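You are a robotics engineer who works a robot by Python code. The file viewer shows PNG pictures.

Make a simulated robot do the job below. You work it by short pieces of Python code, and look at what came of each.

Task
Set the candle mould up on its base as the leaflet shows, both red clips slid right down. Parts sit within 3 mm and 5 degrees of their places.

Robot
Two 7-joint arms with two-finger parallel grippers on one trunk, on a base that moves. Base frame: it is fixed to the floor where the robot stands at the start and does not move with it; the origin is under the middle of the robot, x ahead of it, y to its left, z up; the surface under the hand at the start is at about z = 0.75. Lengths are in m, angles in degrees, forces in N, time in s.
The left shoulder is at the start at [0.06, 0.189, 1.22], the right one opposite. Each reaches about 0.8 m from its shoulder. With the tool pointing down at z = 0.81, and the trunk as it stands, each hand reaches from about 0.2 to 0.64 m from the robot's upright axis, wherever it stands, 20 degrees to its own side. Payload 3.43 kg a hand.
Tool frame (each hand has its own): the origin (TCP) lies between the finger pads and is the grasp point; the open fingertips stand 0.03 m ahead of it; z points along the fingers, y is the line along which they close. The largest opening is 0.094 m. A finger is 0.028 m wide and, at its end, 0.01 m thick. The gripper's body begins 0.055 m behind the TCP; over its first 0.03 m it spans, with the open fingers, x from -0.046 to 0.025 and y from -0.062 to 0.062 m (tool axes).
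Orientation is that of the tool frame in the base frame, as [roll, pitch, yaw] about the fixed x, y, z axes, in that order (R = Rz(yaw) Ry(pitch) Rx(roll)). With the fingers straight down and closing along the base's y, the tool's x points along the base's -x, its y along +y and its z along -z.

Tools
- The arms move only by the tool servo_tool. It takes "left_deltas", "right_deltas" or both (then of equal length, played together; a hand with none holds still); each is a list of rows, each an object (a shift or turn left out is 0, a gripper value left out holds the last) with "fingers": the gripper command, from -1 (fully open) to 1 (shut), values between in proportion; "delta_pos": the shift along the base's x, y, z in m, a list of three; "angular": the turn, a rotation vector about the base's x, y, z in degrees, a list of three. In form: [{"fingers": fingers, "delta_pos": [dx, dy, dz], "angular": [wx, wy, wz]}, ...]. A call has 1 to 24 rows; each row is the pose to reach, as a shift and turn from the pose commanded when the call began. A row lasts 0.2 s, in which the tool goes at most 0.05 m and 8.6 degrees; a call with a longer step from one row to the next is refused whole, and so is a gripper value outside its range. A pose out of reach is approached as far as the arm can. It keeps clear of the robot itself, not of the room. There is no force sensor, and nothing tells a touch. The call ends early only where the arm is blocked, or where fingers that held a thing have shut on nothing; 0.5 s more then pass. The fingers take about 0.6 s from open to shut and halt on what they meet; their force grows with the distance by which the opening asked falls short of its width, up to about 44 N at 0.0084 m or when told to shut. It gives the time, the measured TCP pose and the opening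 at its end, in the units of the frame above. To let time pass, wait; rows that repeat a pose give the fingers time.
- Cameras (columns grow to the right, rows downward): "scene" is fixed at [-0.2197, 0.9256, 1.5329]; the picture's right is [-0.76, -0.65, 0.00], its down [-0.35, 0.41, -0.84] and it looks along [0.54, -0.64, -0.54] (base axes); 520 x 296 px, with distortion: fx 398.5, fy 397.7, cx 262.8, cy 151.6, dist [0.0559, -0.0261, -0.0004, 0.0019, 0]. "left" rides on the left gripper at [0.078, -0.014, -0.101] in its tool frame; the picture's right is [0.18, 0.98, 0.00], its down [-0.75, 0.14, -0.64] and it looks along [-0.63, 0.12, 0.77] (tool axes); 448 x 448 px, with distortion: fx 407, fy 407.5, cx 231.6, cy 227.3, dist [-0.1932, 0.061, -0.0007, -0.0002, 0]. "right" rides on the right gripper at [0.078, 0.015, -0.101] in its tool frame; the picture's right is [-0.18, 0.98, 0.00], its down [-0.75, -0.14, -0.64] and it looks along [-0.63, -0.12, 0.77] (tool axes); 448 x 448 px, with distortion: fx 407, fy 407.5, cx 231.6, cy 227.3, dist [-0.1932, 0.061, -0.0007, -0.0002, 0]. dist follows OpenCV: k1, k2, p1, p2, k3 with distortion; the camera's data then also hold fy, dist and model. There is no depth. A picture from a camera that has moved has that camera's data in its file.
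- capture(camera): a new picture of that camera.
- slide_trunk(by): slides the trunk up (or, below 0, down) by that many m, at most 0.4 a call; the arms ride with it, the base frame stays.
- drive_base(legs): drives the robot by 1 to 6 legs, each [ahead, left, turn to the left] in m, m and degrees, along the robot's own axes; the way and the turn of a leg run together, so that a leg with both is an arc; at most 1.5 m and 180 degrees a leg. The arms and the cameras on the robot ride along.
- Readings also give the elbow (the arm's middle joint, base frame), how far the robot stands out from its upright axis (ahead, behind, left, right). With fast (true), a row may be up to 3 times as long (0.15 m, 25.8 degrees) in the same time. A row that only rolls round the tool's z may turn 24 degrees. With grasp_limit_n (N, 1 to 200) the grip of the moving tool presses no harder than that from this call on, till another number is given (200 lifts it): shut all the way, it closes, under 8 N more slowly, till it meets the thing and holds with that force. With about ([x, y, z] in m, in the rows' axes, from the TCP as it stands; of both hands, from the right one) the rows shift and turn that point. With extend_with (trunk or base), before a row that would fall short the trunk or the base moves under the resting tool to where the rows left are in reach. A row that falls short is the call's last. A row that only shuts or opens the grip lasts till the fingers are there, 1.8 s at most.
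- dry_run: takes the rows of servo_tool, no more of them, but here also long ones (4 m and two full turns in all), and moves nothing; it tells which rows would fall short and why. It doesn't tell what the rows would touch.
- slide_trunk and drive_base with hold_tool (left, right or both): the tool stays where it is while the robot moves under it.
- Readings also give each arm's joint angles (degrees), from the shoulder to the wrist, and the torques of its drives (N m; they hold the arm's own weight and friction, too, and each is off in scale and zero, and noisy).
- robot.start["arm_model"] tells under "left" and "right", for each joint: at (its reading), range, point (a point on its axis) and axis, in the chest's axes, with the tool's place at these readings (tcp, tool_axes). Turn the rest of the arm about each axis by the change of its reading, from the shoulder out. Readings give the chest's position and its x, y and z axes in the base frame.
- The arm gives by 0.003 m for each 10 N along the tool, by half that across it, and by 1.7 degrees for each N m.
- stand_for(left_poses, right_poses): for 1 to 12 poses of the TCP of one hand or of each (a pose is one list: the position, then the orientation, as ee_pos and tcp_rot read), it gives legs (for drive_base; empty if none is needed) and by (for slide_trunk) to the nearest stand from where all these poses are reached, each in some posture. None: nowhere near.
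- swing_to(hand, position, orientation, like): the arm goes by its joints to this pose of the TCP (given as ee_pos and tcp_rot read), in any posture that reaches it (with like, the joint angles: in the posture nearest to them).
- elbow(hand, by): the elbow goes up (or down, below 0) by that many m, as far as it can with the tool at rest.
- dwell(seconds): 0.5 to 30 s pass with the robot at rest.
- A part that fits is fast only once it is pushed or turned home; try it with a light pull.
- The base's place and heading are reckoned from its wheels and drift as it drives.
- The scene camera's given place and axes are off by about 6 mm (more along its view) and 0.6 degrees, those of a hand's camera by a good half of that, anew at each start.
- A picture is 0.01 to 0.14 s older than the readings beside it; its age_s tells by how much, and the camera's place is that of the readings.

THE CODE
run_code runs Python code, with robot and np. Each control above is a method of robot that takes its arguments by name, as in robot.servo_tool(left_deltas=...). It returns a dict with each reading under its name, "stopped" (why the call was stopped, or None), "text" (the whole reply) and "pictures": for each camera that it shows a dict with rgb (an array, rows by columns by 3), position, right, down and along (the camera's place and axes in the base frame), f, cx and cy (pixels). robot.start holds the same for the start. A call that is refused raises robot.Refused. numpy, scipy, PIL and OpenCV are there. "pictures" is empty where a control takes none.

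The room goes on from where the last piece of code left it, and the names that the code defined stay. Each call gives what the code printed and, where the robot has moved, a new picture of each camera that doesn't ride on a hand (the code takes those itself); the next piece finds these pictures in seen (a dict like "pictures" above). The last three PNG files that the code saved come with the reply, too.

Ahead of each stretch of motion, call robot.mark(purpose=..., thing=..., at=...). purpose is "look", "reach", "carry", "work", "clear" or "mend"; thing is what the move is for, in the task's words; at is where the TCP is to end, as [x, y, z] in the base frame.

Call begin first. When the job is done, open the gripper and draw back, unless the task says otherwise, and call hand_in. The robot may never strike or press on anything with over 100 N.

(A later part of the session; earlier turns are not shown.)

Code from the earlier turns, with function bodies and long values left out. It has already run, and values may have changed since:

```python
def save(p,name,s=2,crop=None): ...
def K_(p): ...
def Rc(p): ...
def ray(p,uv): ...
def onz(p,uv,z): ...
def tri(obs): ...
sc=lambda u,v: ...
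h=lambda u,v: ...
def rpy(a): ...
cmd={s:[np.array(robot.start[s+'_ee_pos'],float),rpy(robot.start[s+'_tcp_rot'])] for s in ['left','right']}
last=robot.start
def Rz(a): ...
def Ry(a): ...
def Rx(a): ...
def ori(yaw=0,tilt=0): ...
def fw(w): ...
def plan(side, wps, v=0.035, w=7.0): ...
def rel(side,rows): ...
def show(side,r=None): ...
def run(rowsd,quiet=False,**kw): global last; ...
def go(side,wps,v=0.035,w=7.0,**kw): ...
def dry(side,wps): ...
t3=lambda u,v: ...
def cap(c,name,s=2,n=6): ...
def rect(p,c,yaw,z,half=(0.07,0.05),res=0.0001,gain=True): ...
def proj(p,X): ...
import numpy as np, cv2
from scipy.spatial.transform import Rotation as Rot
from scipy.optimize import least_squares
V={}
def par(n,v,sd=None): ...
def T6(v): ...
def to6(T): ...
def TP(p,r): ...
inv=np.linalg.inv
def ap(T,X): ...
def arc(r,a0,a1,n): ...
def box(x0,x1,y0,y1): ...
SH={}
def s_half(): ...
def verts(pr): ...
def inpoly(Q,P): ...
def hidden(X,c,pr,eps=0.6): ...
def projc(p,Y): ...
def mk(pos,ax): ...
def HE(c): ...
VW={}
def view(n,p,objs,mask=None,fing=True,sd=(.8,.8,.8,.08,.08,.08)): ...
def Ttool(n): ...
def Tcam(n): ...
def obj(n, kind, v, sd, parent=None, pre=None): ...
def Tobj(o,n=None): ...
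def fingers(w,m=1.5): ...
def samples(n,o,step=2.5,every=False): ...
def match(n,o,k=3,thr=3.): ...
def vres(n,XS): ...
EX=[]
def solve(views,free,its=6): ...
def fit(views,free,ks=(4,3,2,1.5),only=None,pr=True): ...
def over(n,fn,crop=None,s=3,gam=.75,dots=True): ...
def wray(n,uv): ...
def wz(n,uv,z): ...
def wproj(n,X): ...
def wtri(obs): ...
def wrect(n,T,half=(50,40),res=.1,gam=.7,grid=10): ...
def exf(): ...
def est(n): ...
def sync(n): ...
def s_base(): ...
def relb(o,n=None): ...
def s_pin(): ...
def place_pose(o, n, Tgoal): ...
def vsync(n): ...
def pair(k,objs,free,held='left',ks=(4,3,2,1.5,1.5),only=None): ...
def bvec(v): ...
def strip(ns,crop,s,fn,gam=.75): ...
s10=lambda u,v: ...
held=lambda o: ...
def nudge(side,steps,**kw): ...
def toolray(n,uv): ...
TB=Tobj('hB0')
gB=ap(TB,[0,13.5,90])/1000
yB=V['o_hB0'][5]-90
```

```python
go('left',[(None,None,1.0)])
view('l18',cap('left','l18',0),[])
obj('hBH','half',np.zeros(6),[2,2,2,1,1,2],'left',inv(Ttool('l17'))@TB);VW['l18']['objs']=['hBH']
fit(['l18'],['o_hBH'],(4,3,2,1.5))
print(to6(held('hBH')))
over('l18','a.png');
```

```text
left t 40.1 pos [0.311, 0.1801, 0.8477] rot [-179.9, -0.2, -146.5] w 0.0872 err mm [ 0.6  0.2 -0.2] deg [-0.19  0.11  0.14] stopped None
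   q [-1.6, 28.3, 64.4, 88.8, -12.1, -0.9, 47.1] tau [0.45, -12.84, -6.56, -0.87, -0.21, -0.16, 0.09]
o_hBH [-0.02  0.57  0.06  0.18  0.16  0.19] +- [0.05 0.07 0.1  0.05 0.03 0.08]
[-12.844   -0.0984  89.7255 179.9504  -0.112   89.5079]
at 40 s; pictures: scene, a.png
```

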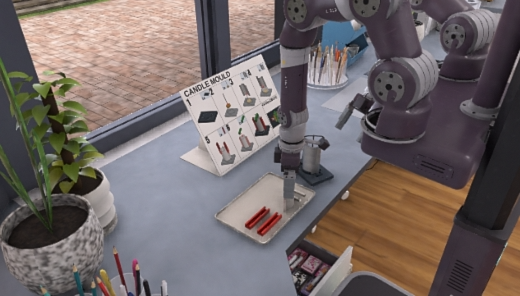

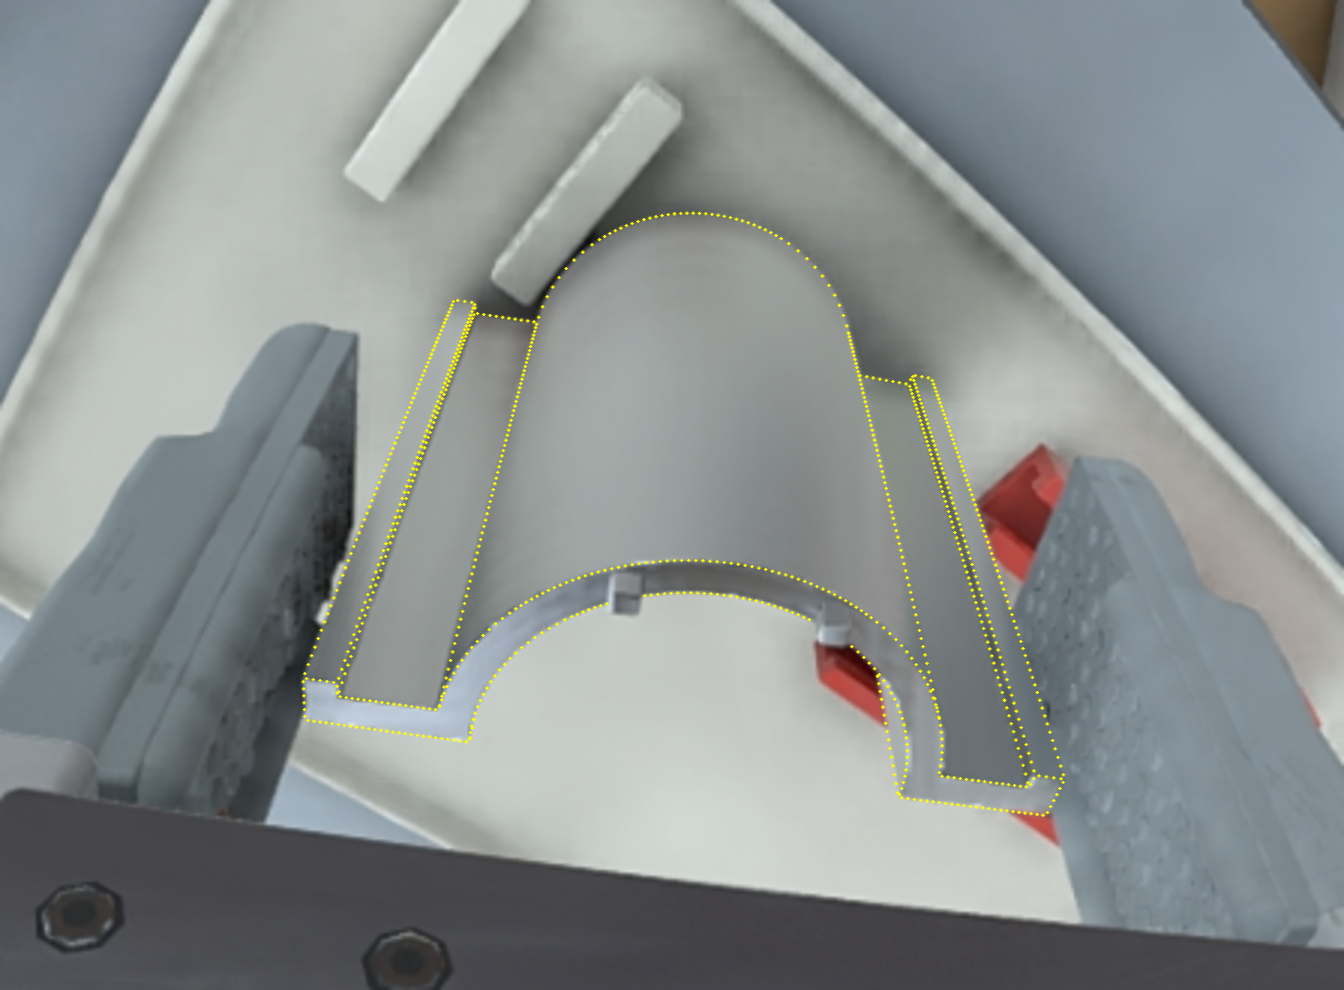

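```python
vsync('l17')
Tb=Tobj('base')
pg,rg=place_pose('hBH','l18',Tb@T6([-0.3,-0.3,1.2,0,0,180.1]))
p=cmd['left'][0]
wl=[(p+[0,0,0.02],None,None,0.01),(p+[0.002,-0.008,0.08],ori(37),None,0.03),(p+[0.01,-0.04,0.135],ori(46),None),(pg+bvec([-25,80,150]),ori(57),None),(pg+bvec([-3,10,150]),rg,None),(pg+bvec([0,-12,138]),rg,None,0.02),(pg+bvec([0,-12,110]),rg,None,0.02),(pg+bvec([0,-9,35]),rg,None,0.025),(pg+bvec([0,-6,15]),rg,None,0.011)]
print(dry('left',wl))
robot.mark(purpose='carry',thing='second mould half',at=list(pg))
go('left',wl)
a,b=pair('19',['base','pin','hA','hBH'],[],ks=None)
over(a,'a.png');over(b,'b.png');
```

```text
every row is in reach
left t 45.8 pos [0.3494, -0.0122, 0.8708] rot [-179.7, 0.0, -108.8] w 0.0872 err mm [ 1.3 -0.  -1.6] deg [-0.09 -0.41  0.27] stopped None
   q [-33.9, 46.8, 30.3, 93.1, 0.7, 9.9, 104.4] tau [0.19, -16.27, -8.39, -2.29, -0.16, -0.29, 0.12]
at 46 s; pictures: scene, a.png, b.png
```

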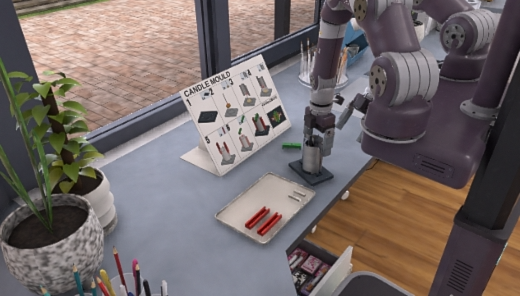

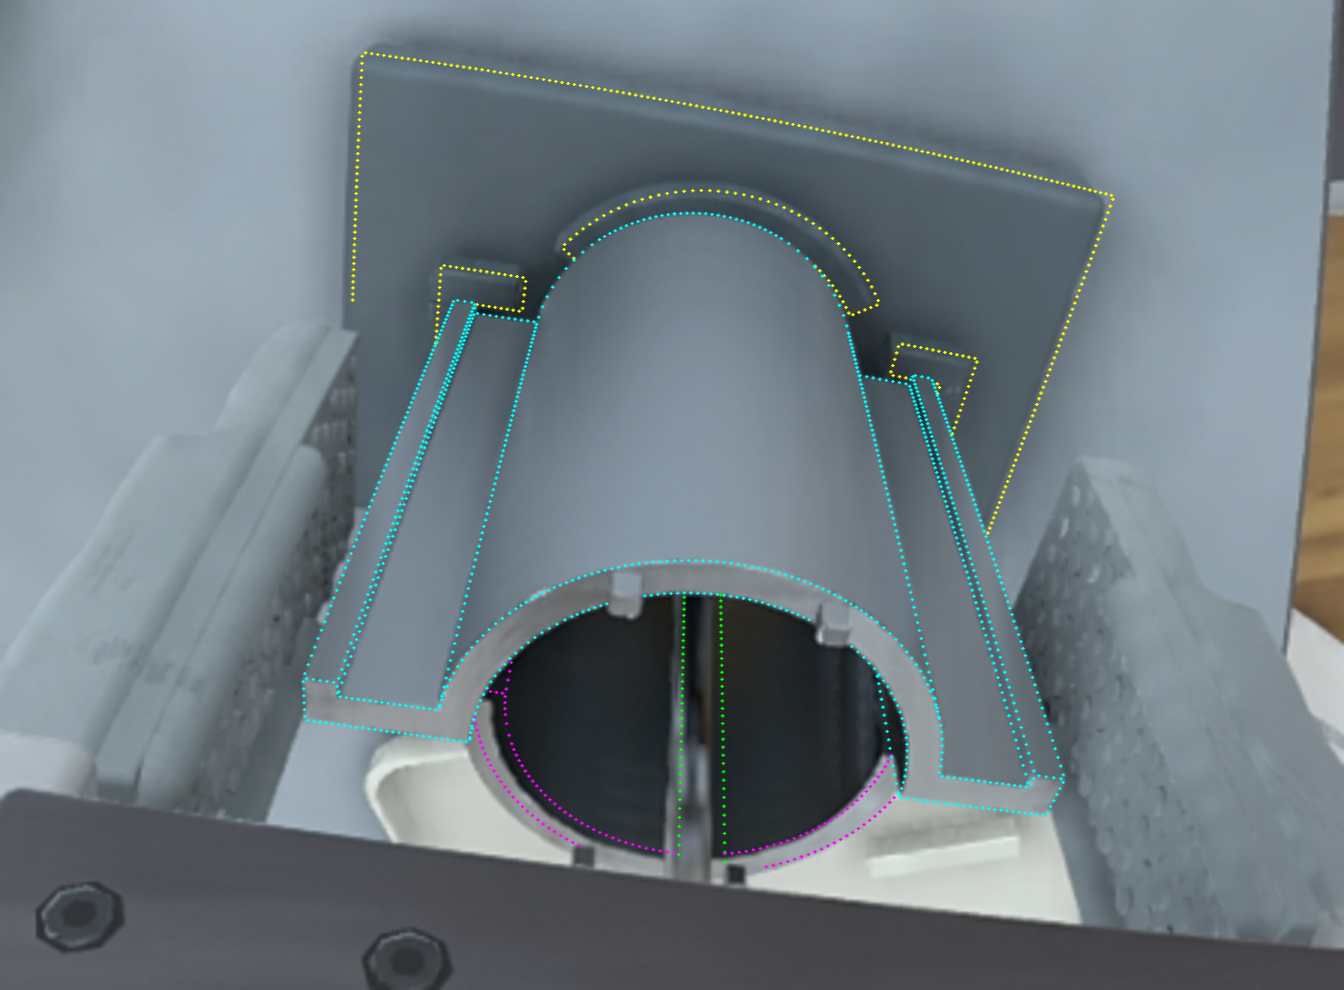

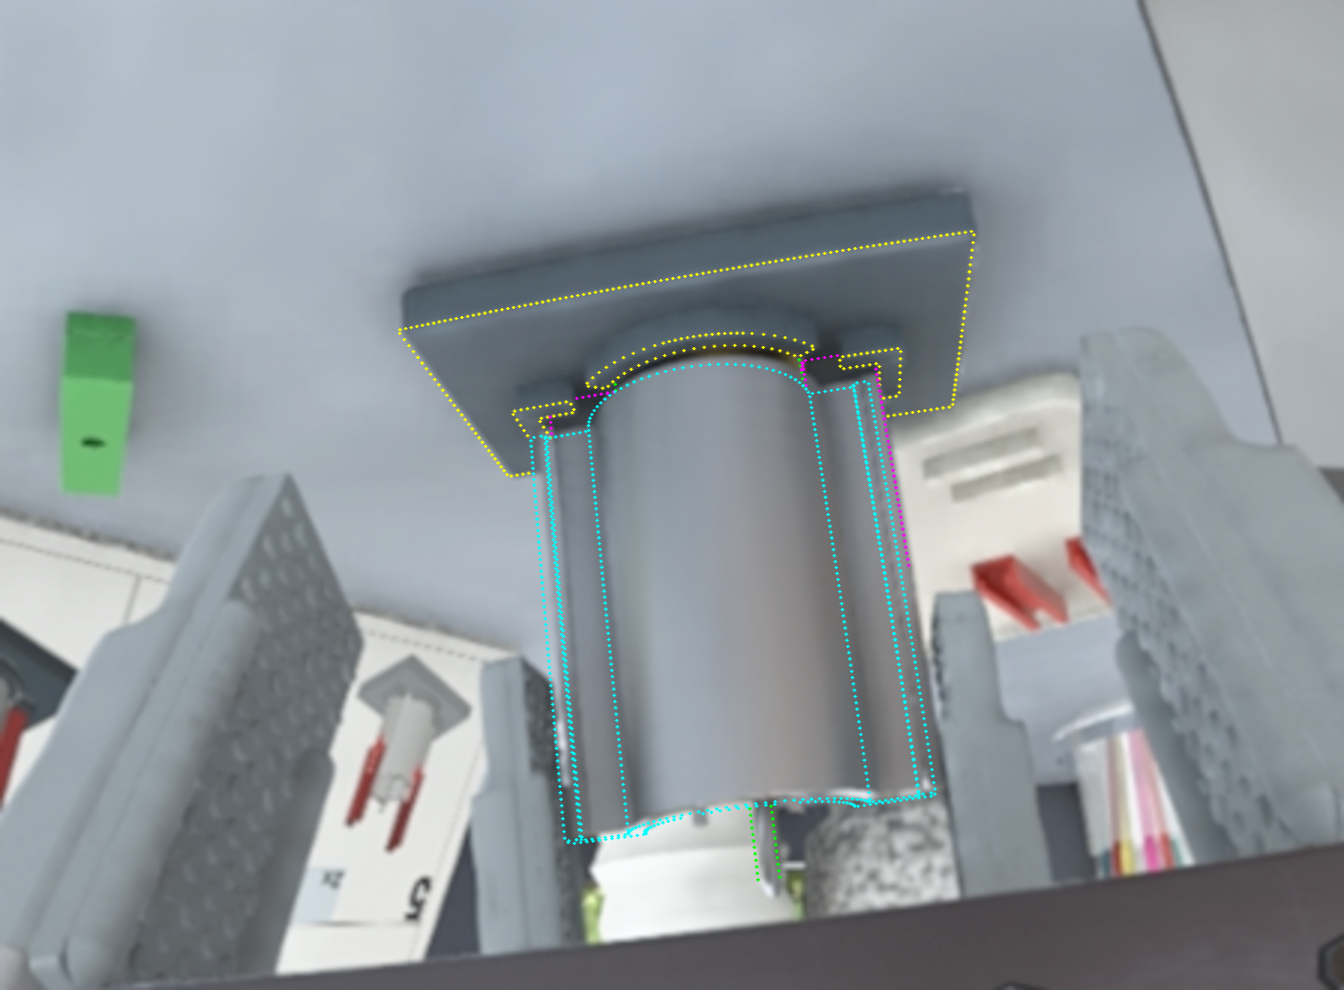

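```python
VW[a]['skip']=['pin'];VW[b]['skip']=['pin','hA']
fit([a,b],['v_'+a,'v_'+b],(5,4,3,2,1.5),only=['base','hA'])
print(relb('hBH',a))
fit([a,b],['v_'+a,'v_'+b],(2,1.5,1.5))
print(relb('hBH',a))
over(a,'a.png',(110,10,380,300),5);over(b,'b.png',(150,80,320,310),5);
```

```text
v_l19 [1.02 1.36 0.79 0.04 0.1  0.01] +- [0.15 0.08 0.13 0.05 0.07 0.06]
v_r19 [ 0.2  -0.33 -0.65  0.03  0.04  0.01] +- [0.25 0.28 0.41 0.07 0.07 0.06]
[   1.3251   -5.3241   14.2846   -0.0056    0.3019 -179.7332]
v_l19 [0.95 1.49 1.03 0.05 0.11 0.01] +- [0.14 0.08 0.1  0.04 0.07 0.06]
v_r19 [-0.15 -1.03  0.13 -0.05  0.04  0.06] +- [0.2  0.21 0.23 0.06 0.07 0.06]
[   1.2179   -5.2682   14.0445    0.0003    0.3168 -179.7318]
at 46 s; pictures: a.png, b.png
```

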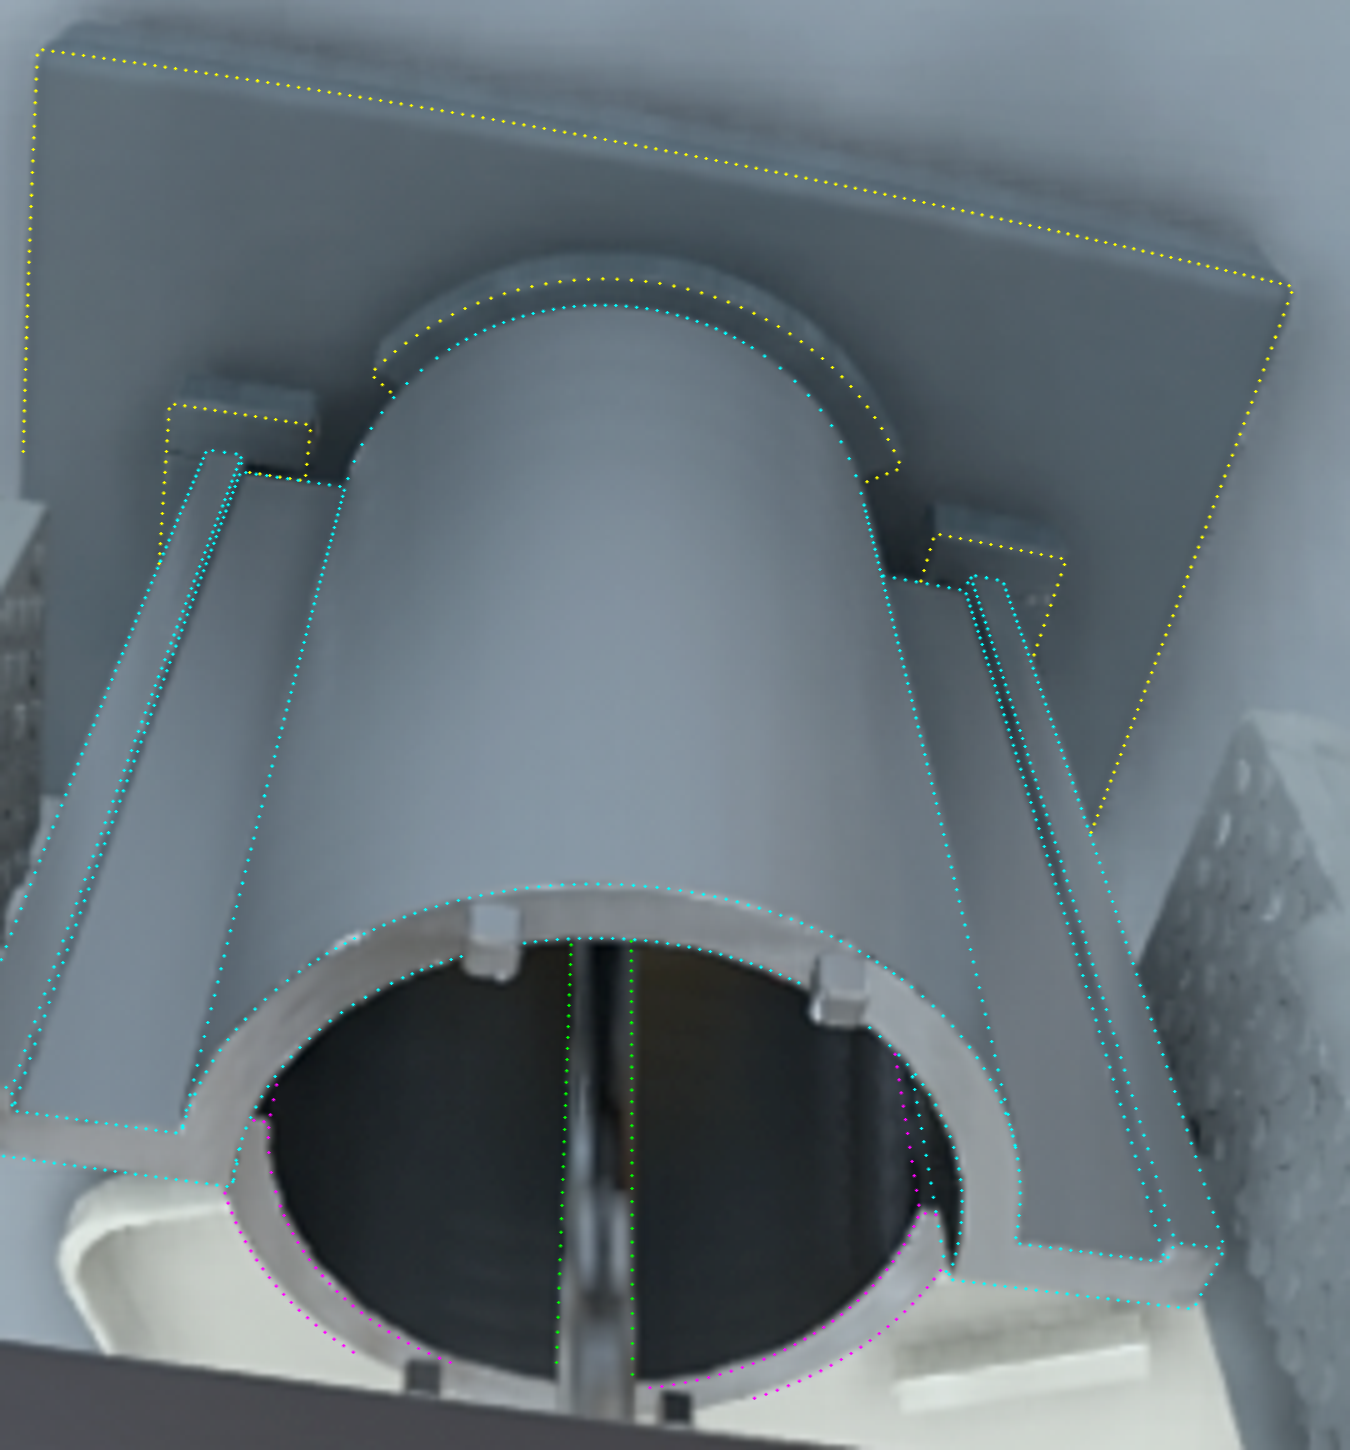

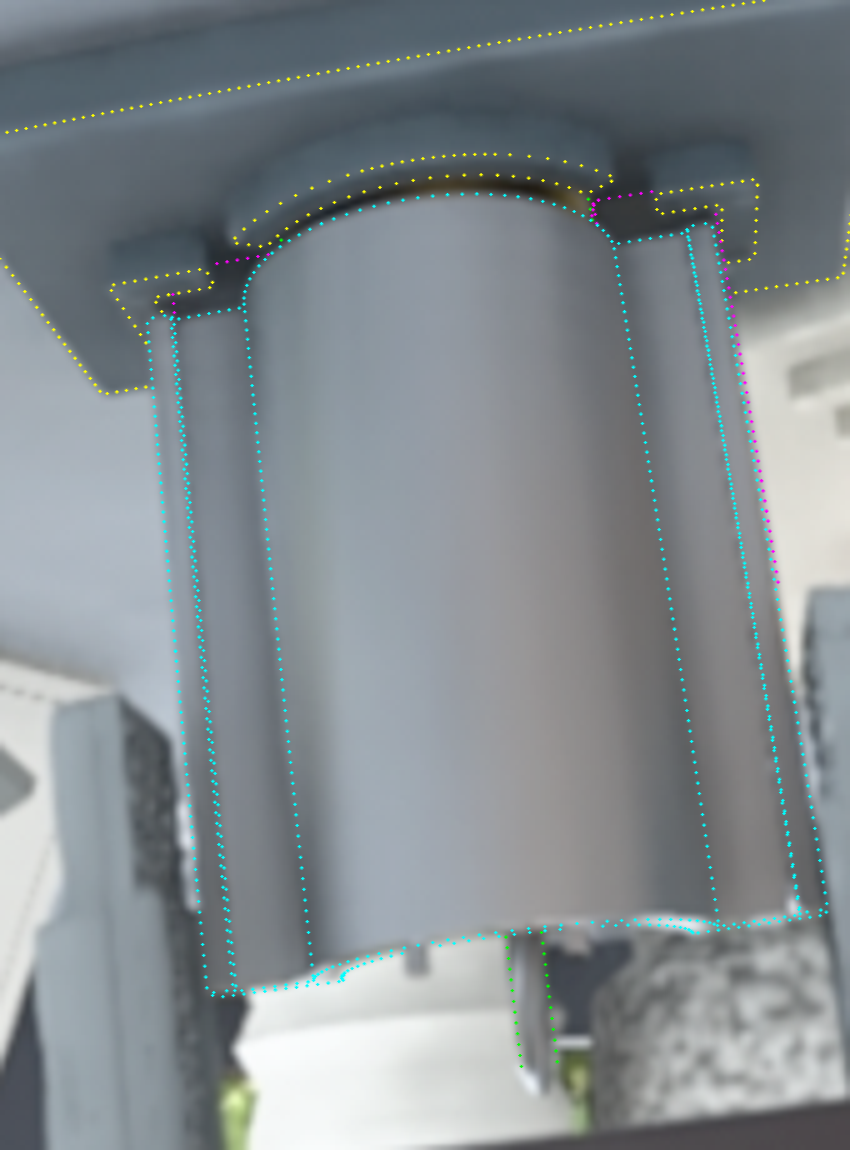

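```python
vsync(a)
nudge('left',[(-1.3,2.0,-1.8),(-1.4,3.8,-3.0),(-1.4,5.1,-3.2)])
def chk(k,free=[]):
    a,b=pair(k,['base','pin','hA','hBH'],[],ks=None)
    VW[a]['skip']=['pin'];VW[b]['skip']=['pin','hA']
    fit([a,b],['v_'+a,'v_'+b],(5,4,3,2),only=['base','hA'],pr=False)
    fit([a,b],['v_'+a,'v_'+b,'o_hBH']+free,(2,1.5,1.5))
    print(relb('hBH',a),to6(held('hBH')));return a,b
a,b=chk('20')
over(a,'a.png',(90,10,380,300),4);strip([b],(150,80,320,310),4,'b.png')
```

```text
left t 46.7 pos [0.3496, -0.0069, 0.8686] rot [-179.7, -0.1, -108.8] w 0.0872 err mm [-0.1 -0.7  1.6] deg [-0.08 -0.07  0.1 ] stopped None
   q [-33.2, 46.7, 30.8, 93.5, 1.1, 9.1, 103.4] tau [0.59, -16.29, -8.13, -1.95, -0.32, -0.14, 0.2]
v_l20 [-1.18 -0.17  0.95  0.02 -0.02 -0.04] +- [0.13 0.07 0.09 0.04 0.07 0.06]
v_r20 [-0.04 -0.67  0.05 -0.02  0.04  0.05] +- [0.21 0.22 0.23 0.06 0.07 0.06]
o_hBH [ 0.04  0.57 -0.01  0.23  0.17  0.1 ] +- [0.04 0.06 0.08 0.04 0.03 0.08]
[  -1.0467    0.4961   11.3627   -0.0782    0.4038 -179.8083] [ -12.8431   -0.0406   89.7959 -179.9984   -0.1267   89.5957]
at 47 s; pictures: scene, a.png, b.png
```

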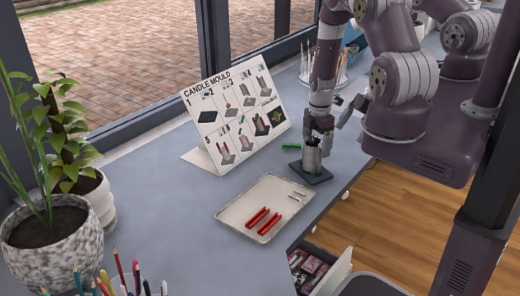

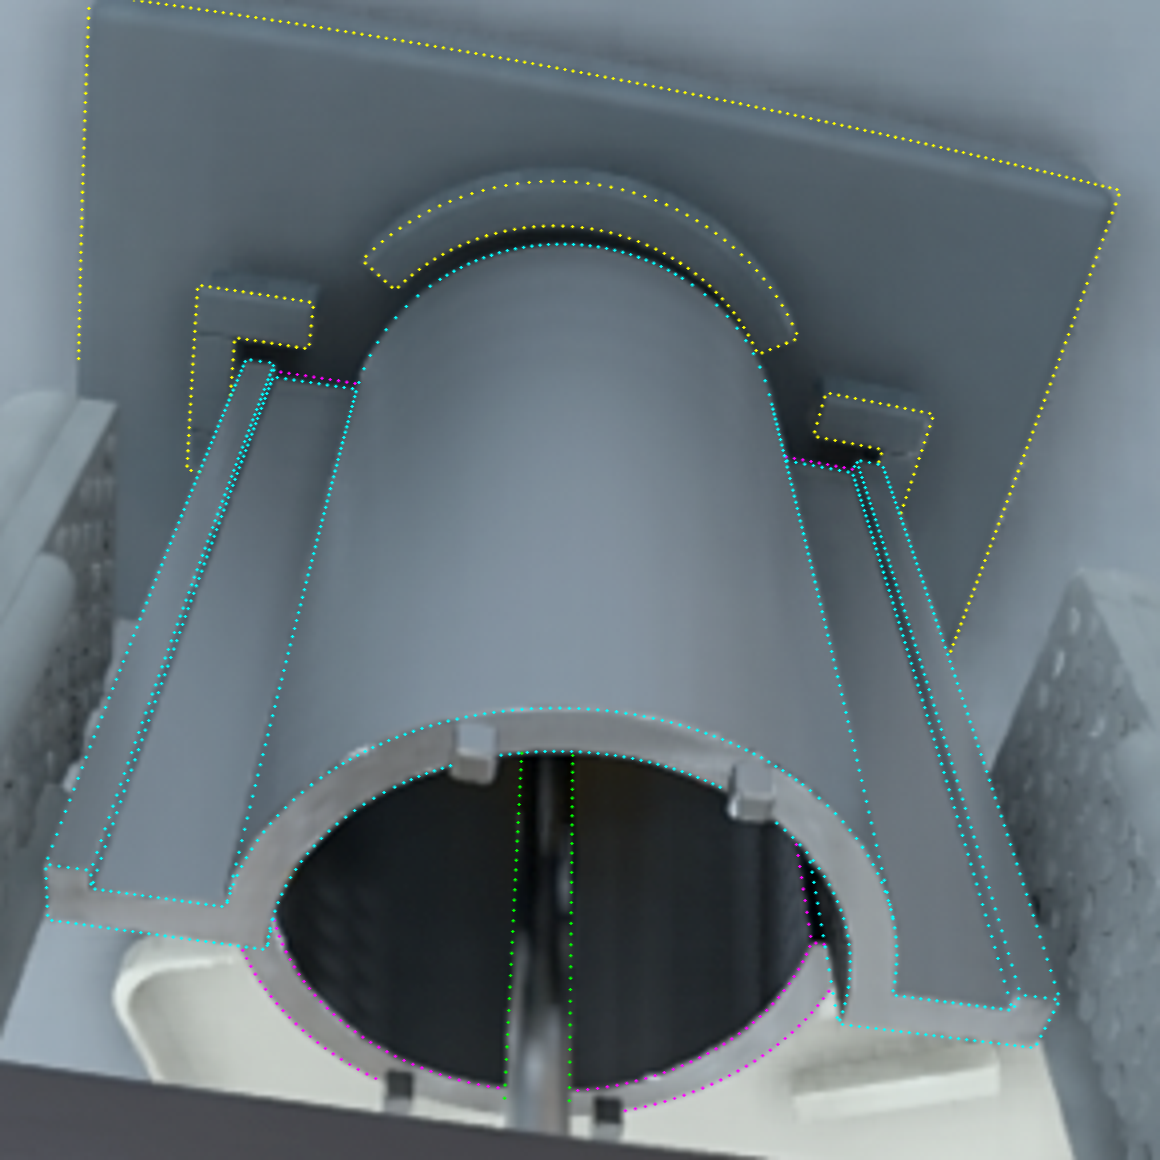

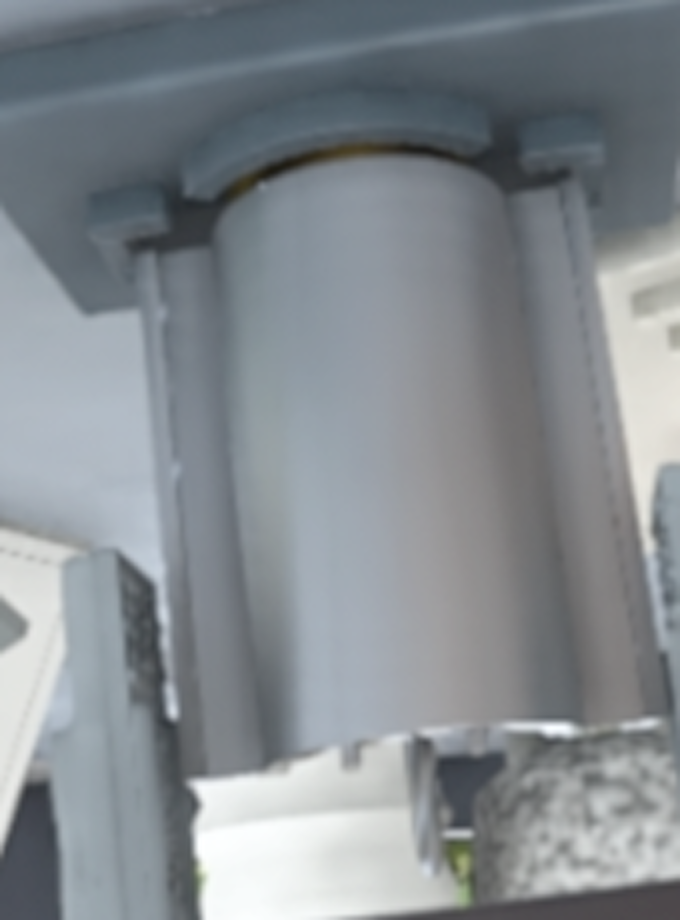

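```python
nudge('left',[(1.0,-0.55,-0.5),(1.0,-0.55,-1.8),(1.1,-0.55,-4.0)])
a,b=chk('21')
strip([a],(90,10,380,300),4,'a.png')
```

```text
left t 47.7 pos [0.3495, -0.0082, 0.8635] rot [-179.7, 0.0, -108.8] w 0.0872 err mm [-1.1 -1.1  0.5] deg [ 0.01 -0.11  0.1 ] stopped None
   q [-33.4, 47.7, 30.8, 92.7, 0.5, 9.0, 104.1] tau [0.25, -15.9, -8.36, -2.38, -0.23, -0.16, 0.17]
v_l21 [-0.22 -0.36  1.16  0.01 -0.02 -0.02] +- [0.12 0.06 0.09 0.04 0.06 0.06]
v_r21 [ 0.02 -0.59 -0.1   0.01  0.02  0.03] +- [0.21 0.22 0.25 0.06 0.07 0.06]
o_hBH [0.02 0.61 0.01 0.25 0.17 0.06] +- [0.04 0.09 0.09 0.06 0.03 0.08]
[  -0.2291   -0.2939    6.6385   -0.1587    0.3927 -179.8942] [ -12.8005   -0.0588   89.7737 -179.9797   -0.1229   89.6333]
at 48 s; pictures: scene, a.png
```

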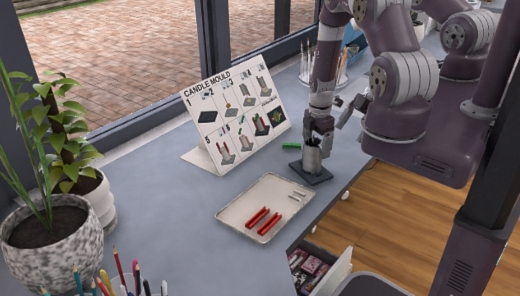

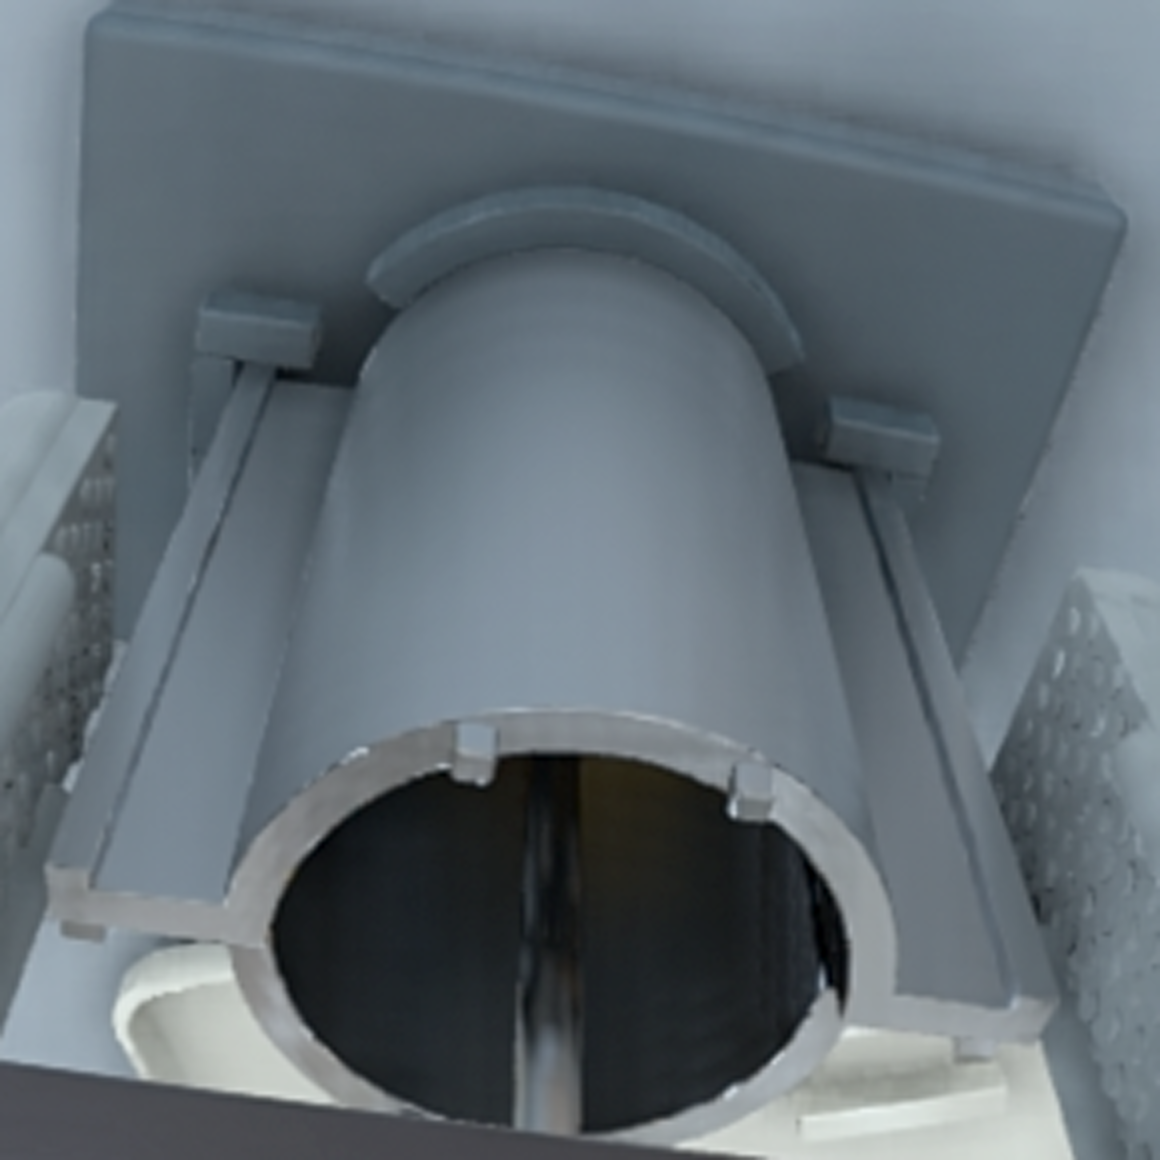

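```python
nudge('left',[(0.1,0.3,-2),(0.15,0.55,-4),(0.2,0.6,-5.4)])
a,b=chk('22',['o_hA'])
strip([a],(90,10,380,300),4,'a.png')
```

```text
left t 48.4 pos [0.3486, -0.0072, 0.8592] rot [-179.8, 0.0, -108.8] w 0.0872 err mm [-2.4 -0.6  1.6] deg [ 0.05 -0.01  0.1 ] stopped None
   q [-33.2, 48.6, 30.8, 92.0, 1.0, 8.7, 103.4] tau [0.46, -16.92, -8.08, -1.51, -0.31, -0.14, 0.24]
v_l22 [-0.75  1.03  1.68  0.05 -0.01 -0.03] +- [0.13 0.11 0.12 0.06 0.07 0.06]
v_r22 [-0.05 -0.73  0.05 -0.01 -0.    0.03] +- [0.21 0.24 0.28 0.06 0.07 0.06]
o_hBH [ 0.04  0.78 -0.22  0.4   0.18 -0.04] +- [0.05 0.11 0.1  0.07 0.04 0.09]
o_hA [-0.54  0.57  1.41 -0.01  0.01  0.01] +- [0.31 0.43 0.22 0.19 0.19 0.22]
[  -0.2811    0.3924    1.1833    0.0766    0.3324 -179.8947] [ -12.6345   -0.0456   90.0033 -179.8261   -0.1322   89.7394]
at 48 s; pictures: scene, a.png
```

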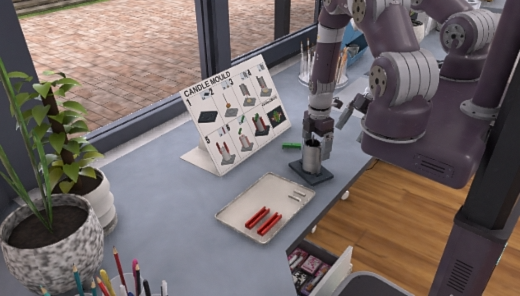

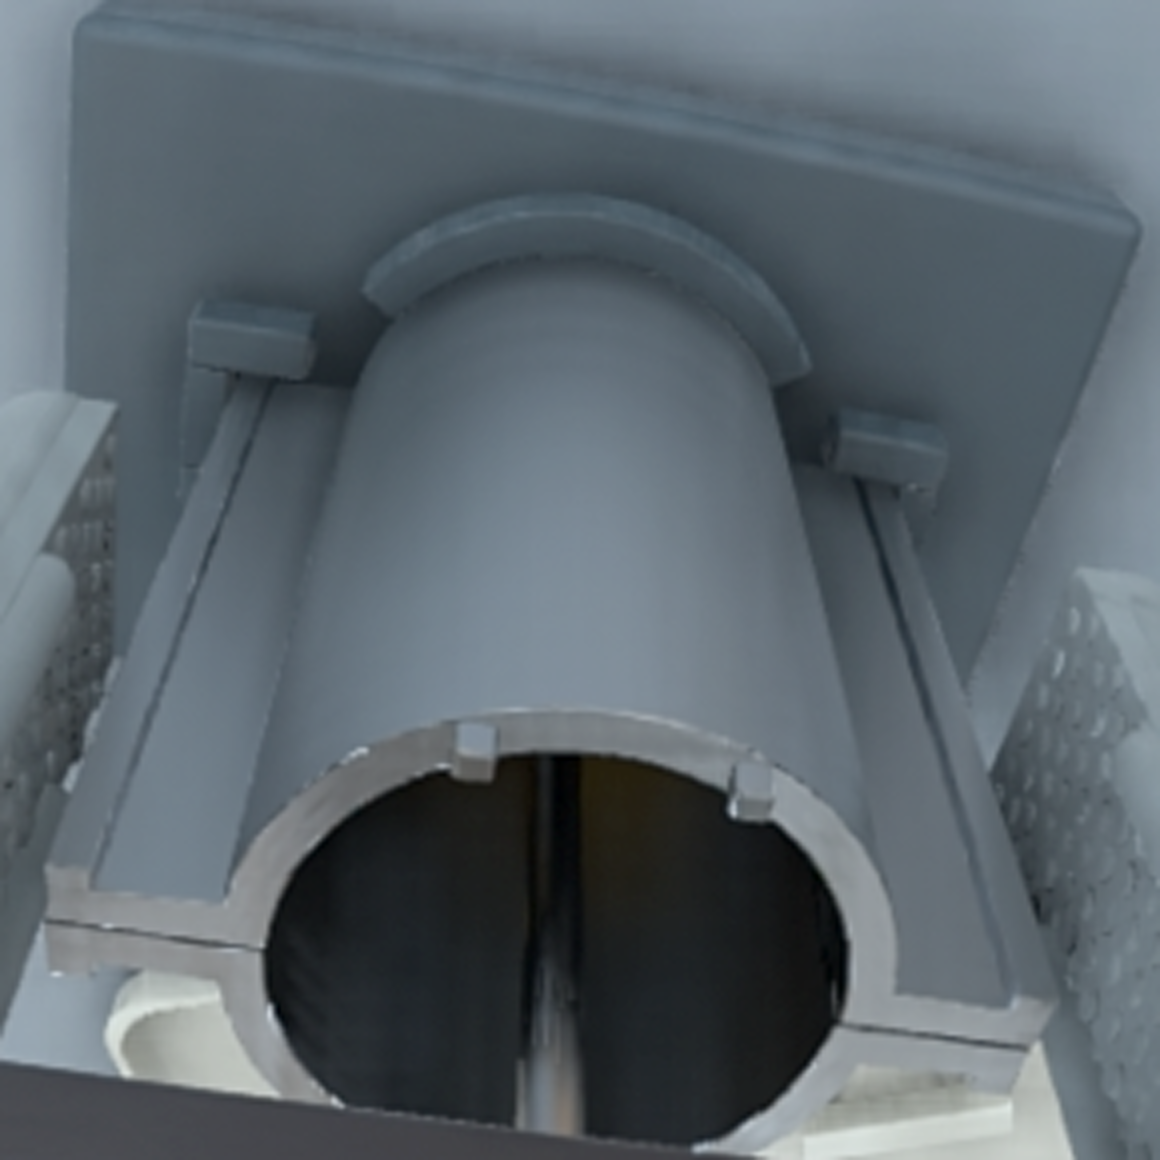

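```python
par('d_clip',[5,6.6,11.5,4.2,9.5,4.6,46],[1.5,1,1.5,1,1.5,1,3])
def s_clip():
    tb,yi,yo,xh,xd,yh,L=V['d_clip']
    P=np.array([[tb,-yo],[tb,yo],[-xd,yo],[-xd,yh],[-xh,yh],[-xh,yi],[0,yi],[0,-yi],[-xh,-yi],[-xh,-yh],[-xd,-yh],[-xd,-yo]])
    return [(P,-L,L,'tbv')]
SH['clip']=s_clip
c8=lambda u,v:(260+(u+.5)/8-.5,80+(v+.5)/8-.5)
for nm,uv,zz in [('c2 bot a',(598,72),758),('c2 bot b',(463,208),758),('c2 top far',(1277,769),772.5),('c2 top far in',(1238,801),772.5),('c2 top near in',(573,160),772.5),('c1 bot',(88,570),758),('c1 top',(98,636),772.5)]: print(nm,wz('l16',c8(*uv),zz))
LY=np.eye(4);LY[:3,:3]=np.array([[0,0,-1],[-1,0,0],[0,1,0]]).T;print(np.linalg.det(LY))
def lying(x,y,yaw): return T6([x,y,763,0,0,yaw])@LY
for nm,uv in dict(c1a=(125,758),c1b=(322,578),c2a=(248,822),c2b=(443,635)).items(): print(nm,wz('s0',s10(*uv),772.5))
strip(['r19'],(315,170,375,215),16,'a.png',.6);strip(['l17'],(315,140,370,200),16,'b.png',.6)
```

```text
c2 bot a [286.1935 243.5502 758.    ]
c2 bot b [301.7534 244.9432 758.    ]
c2 top far [279.7461 332.7391 772.5   ]
c2 top far in [284.2428 333.1561 772.5   ]
c2 top near in [290.7744 241.2033 772.5   ]
c1 bot [347.1979 247.8117 758.    ]
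c1 top [346.1124 246.1937 772.5   ]
1.0
c1a [329.0307 343.3414 772.5   ]
c1b [335.5757 252.4428 772.5   ]
c2a [287.9471 340.0908 772.5   ]
c2b [294.2822 248.9133 772.5   ]
at 48 s; pictures: a.png, b.png
```

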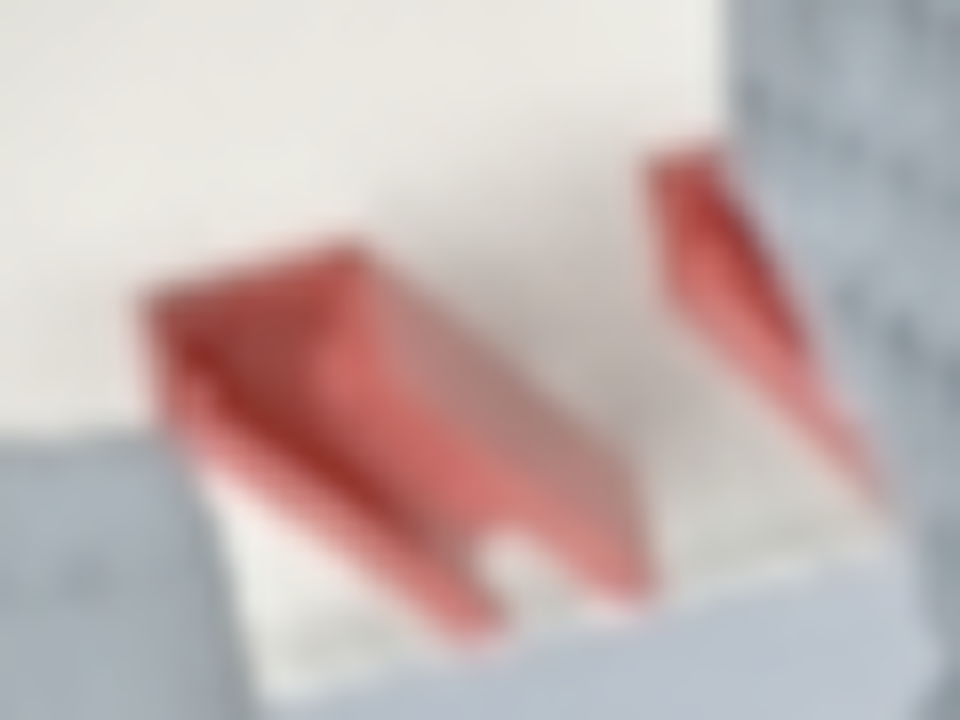

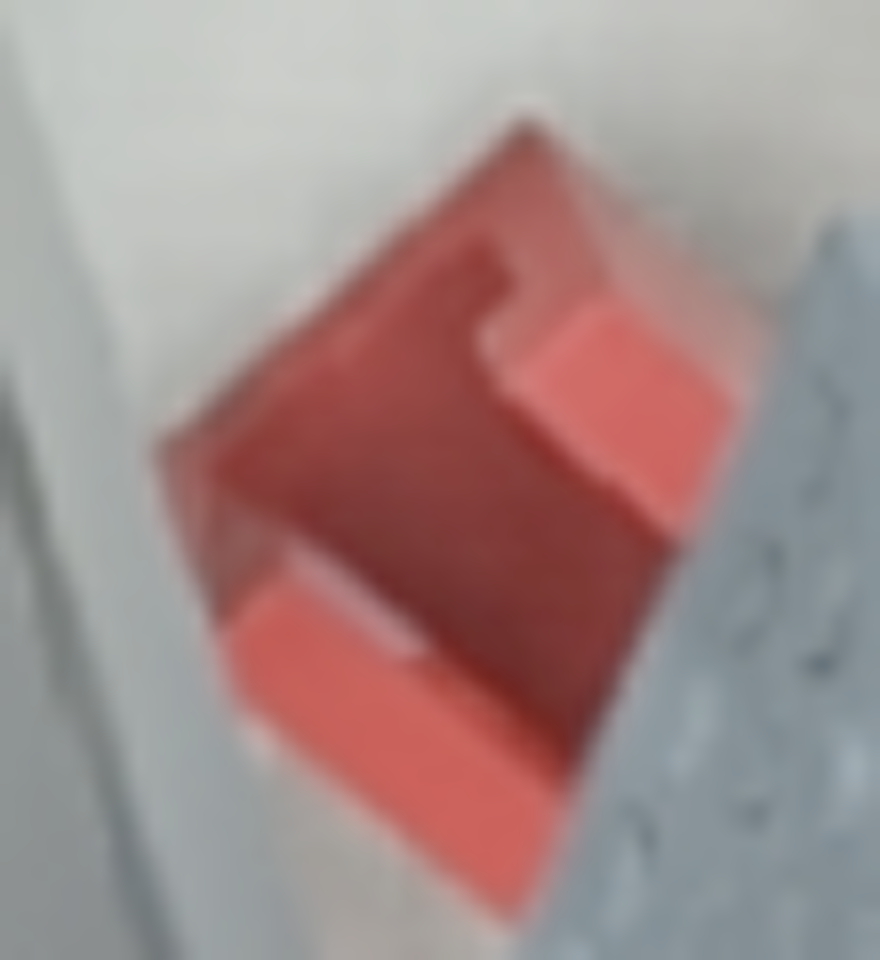

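```python
obj('cl1p','clip',[333.5,292,763,0,0,4.5],[10,10,2,1e-3,1e-3,5]);obj('cl2p','clip',[291,289,763,0,0,4.5],[10,10,2,1e-3,1e-3,5])
obj('cl1','clip',np.zeros(6),1e-3,'cl1p',LY);obj('cl2','clip',np.zeros(6),1e-3,'cl2p',LY)
par('d_clip',[3,6.5,8.5,4,8,4.5,46],[1.5,1,1.5,1,1.5,1,3])
def cp(ix,sy,sz):
    def f():
        tb,yi,yo,xh,xd,yh,L=V['d_clip'];x,y={'bo':(tb,yo),'to':(-xd,yo),'ti':(-xd,yh),'bi':(0,yi)}[ix];return [x,sy*y,sz*L]
    return f
c16=lambda u,v:(315+(u+.5)/16-.5,140+(v+.5)/16-.5);d16=lambda u,v:(315+(u+.5)/16-.5,170+(v+.5)/16-.5)
VW['l16']['objs']=['hB0','cl1','cl2'];VW['l17']['objs']=['hB0','cl1','cl2'];VW['r19']['objs']+=['cl1','cl2']
VW['l16']['pts']=[('cl2',cp('bo',1,-1),c8(598,72),.3),('cl2',cp('bo',-1,-1),c8(463,208),.3),('cl2',cp('to',1,1),c8(1277,769),.3),('cl2',cp('ti',1,1),c8(1238,801),.3),('cl2',cp('ti',1,-1),c8(573,160),.3),('cl1',cp('bo',-1,-1),c8(88,570),.3),('cl1',cp('to',-1,-1),c8(98,636),.3)]
VW['l17']['pts']=[('cl2',cp('bo',1,-1),c16(530,112),.3),('cl2',cp('bo',-1,-1),c16(150,448),.3),('cl2',cp('to',1,-1),c16(610,295),.3),('cl2',cp('ti',1,-1),c16(503,387),.3),('cl2',cp('to',-1,-1),c16(212,636),.3)]
VW['r19']['pts']=[('cl1',cp('bo',-1,-1),d16(135,298),.5),('cl1',cp('bo',1,-1),d16(362,235),.5),('cl1',cp('to',1,1),d16(662,598),.5)]
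CV=['l16','l17','r19']
EX.append(lambda:np.array([V['o_cl1p'][2]-V['d_clip'][0]-V['o_hB0'][2],V['o_cl2p'][2]-V['o_cl1p'][2]])/.2)
solve(CV,['o_cl1p','o_cl2p','d_clip']);print(V['d_clip'])
fit(CV,['o_cl1p','o_cl2p','d_clip'],(1.5,1.5),only=['cl1','cl2'])
for n in CV: VW[n]['pts']=[]
over('l16','a.png',(260,80,430,220),6);over('l17','b.png',(315,140,370,200),12)
AM=robot.start['arm_model']
def fk(side,q,chest=np.array([-0.010,0,1.222]),pts=False):
    m=AM[side];T=np.eye(4);out=[]
    for i in range(7):
        ax=np.array(m['axis'][i]);ax=ax/np.linalg.norm(ax);pt=np.array(m['point'][i]);out.append(ap(T,pt))
        R_=Rot.from_rotvec(ax*np.radians(q[i]-m['at'][i])).as_matrix();A=np.eye(4);A[:3,:3]=R_;A[:3,3]=pt-R_@pt;T=T@A
    C=Ry(-0.47).as_matrix()
    if pts: return np.array(out)@C.T+chest
    return chest+C@ap(T,m['tcp']),Rot.from_matrix(C@T[:3,:3]@np.array(m['tool_axes']).T)
print(fk('left',last['left_joint angles'])[0],last['left_ee_pos'])
def ik(side,p,r,dz=0,n=25,q0=None):
    rg=np.array(AM[side]['range']);best=[];rs=np.random.RandomState(0)
    for k in range(n):
        q=rs.uniform(rg[:,0],rg[:,1]) if q0 is None else np.clip(q0,rg[:,0]+.1,rg[:,1]-.1)
        def f(q):
            a,b=fk(side,q,np.array([-0.01,0,1.222+dz]));mg=np.minimum(q-rg[:,0],rg[:,1]-q)
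            return np.r_[(a-p)*1000,(b*r.inv()).as_rotvec(degrees=True)*3,0.03*np.clip(25-mg,0,None)]
        s=least_squares(f,q,bounds=(rg[:,0],rg[:,1]),max_nfev=60)
        if np.linalg.norm(s.fun[:6])<1: best.append((round(np.minimum(s.x-rg[:,0],rg[:,1]-s.x).min()),np.round(s.x)))
        if q0 is not None: break
    best.sort(key=lambda x:-x[0]);return best[:2]
Tb=Tobj('base');by=V['o_base'][5]
for side in['left','right']:
    for nm,x,r in[('near',-15,ori(by,-45)),('far',15,ori(by+180,-45))]:
        for z in (195,135):
            print(side,nm,z,ik(side,ap(Tb,[x,0,z])/1000,r,n=8))
```

```text
[ 3.906   6.5     8.659   4.      7.9144  3.8788 46.0186]
o_cl1p [334.12 292.51 761.64   0.     0.     5.3 ] +- [0.12 0.2  0.36 0.   0.   0.19]
o_cl2p [291.87 289.55 761.75   0.     0.     3.97] +- [0.07 0.21 0.4  0.   0.   0.07]
d_clip [ 3.62  6.63  8.84  4.21  8.36  4.09 45.97] +- [0.34 0.32 0.05 0.47 0.34 0.07 0.11]
[ 0.3576 -0.0071  0.8537] [0.3486, -0.0072, 0.8592]
left near 195 []
left near 135 []
left far 195 [(0, array([-39., -12.,  94.,  85.,  27., -33., 172.])), (0, array([-39., -12.,  94.,  85.,  27., -33., 172.]))]
left far 135 [(1, array([ -39.,   56.,   22.,  125.,   16.,  -67., -171.])), (1, array([ -39.,   56.,   22.,  125.,   16.,  -67., -171.]))]
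right near 195 [(12, array([ -20.,   47.,   32.,   70., -152.,  -70., -160.])), (12, array([ -20.,   41.,   47.,   58., -152.,  -74., -158.]))]
right near 135 [(12, array([ -20.,   51.,   48.,   49., -152.,  -71., -160.])), (11, array([ -20.,   47.,   68.,   26., -153.,  -79., -156.]))]
right far 195 [(15, array([-54.,   9.,  76.,  79.,  89., -43., 157.])), (15, array([-54.,   9.,  76.,  79.,  89., -43., 157.]))]
right far 135 [(12, array([ -54.,   26.,   71.,   76., -100.,   43.,  -10.])), (8, array([-54.,  21.,  81.,  67.,  85., -43., 164.]))]
at 48 s; pictures: a.png, b.png
```

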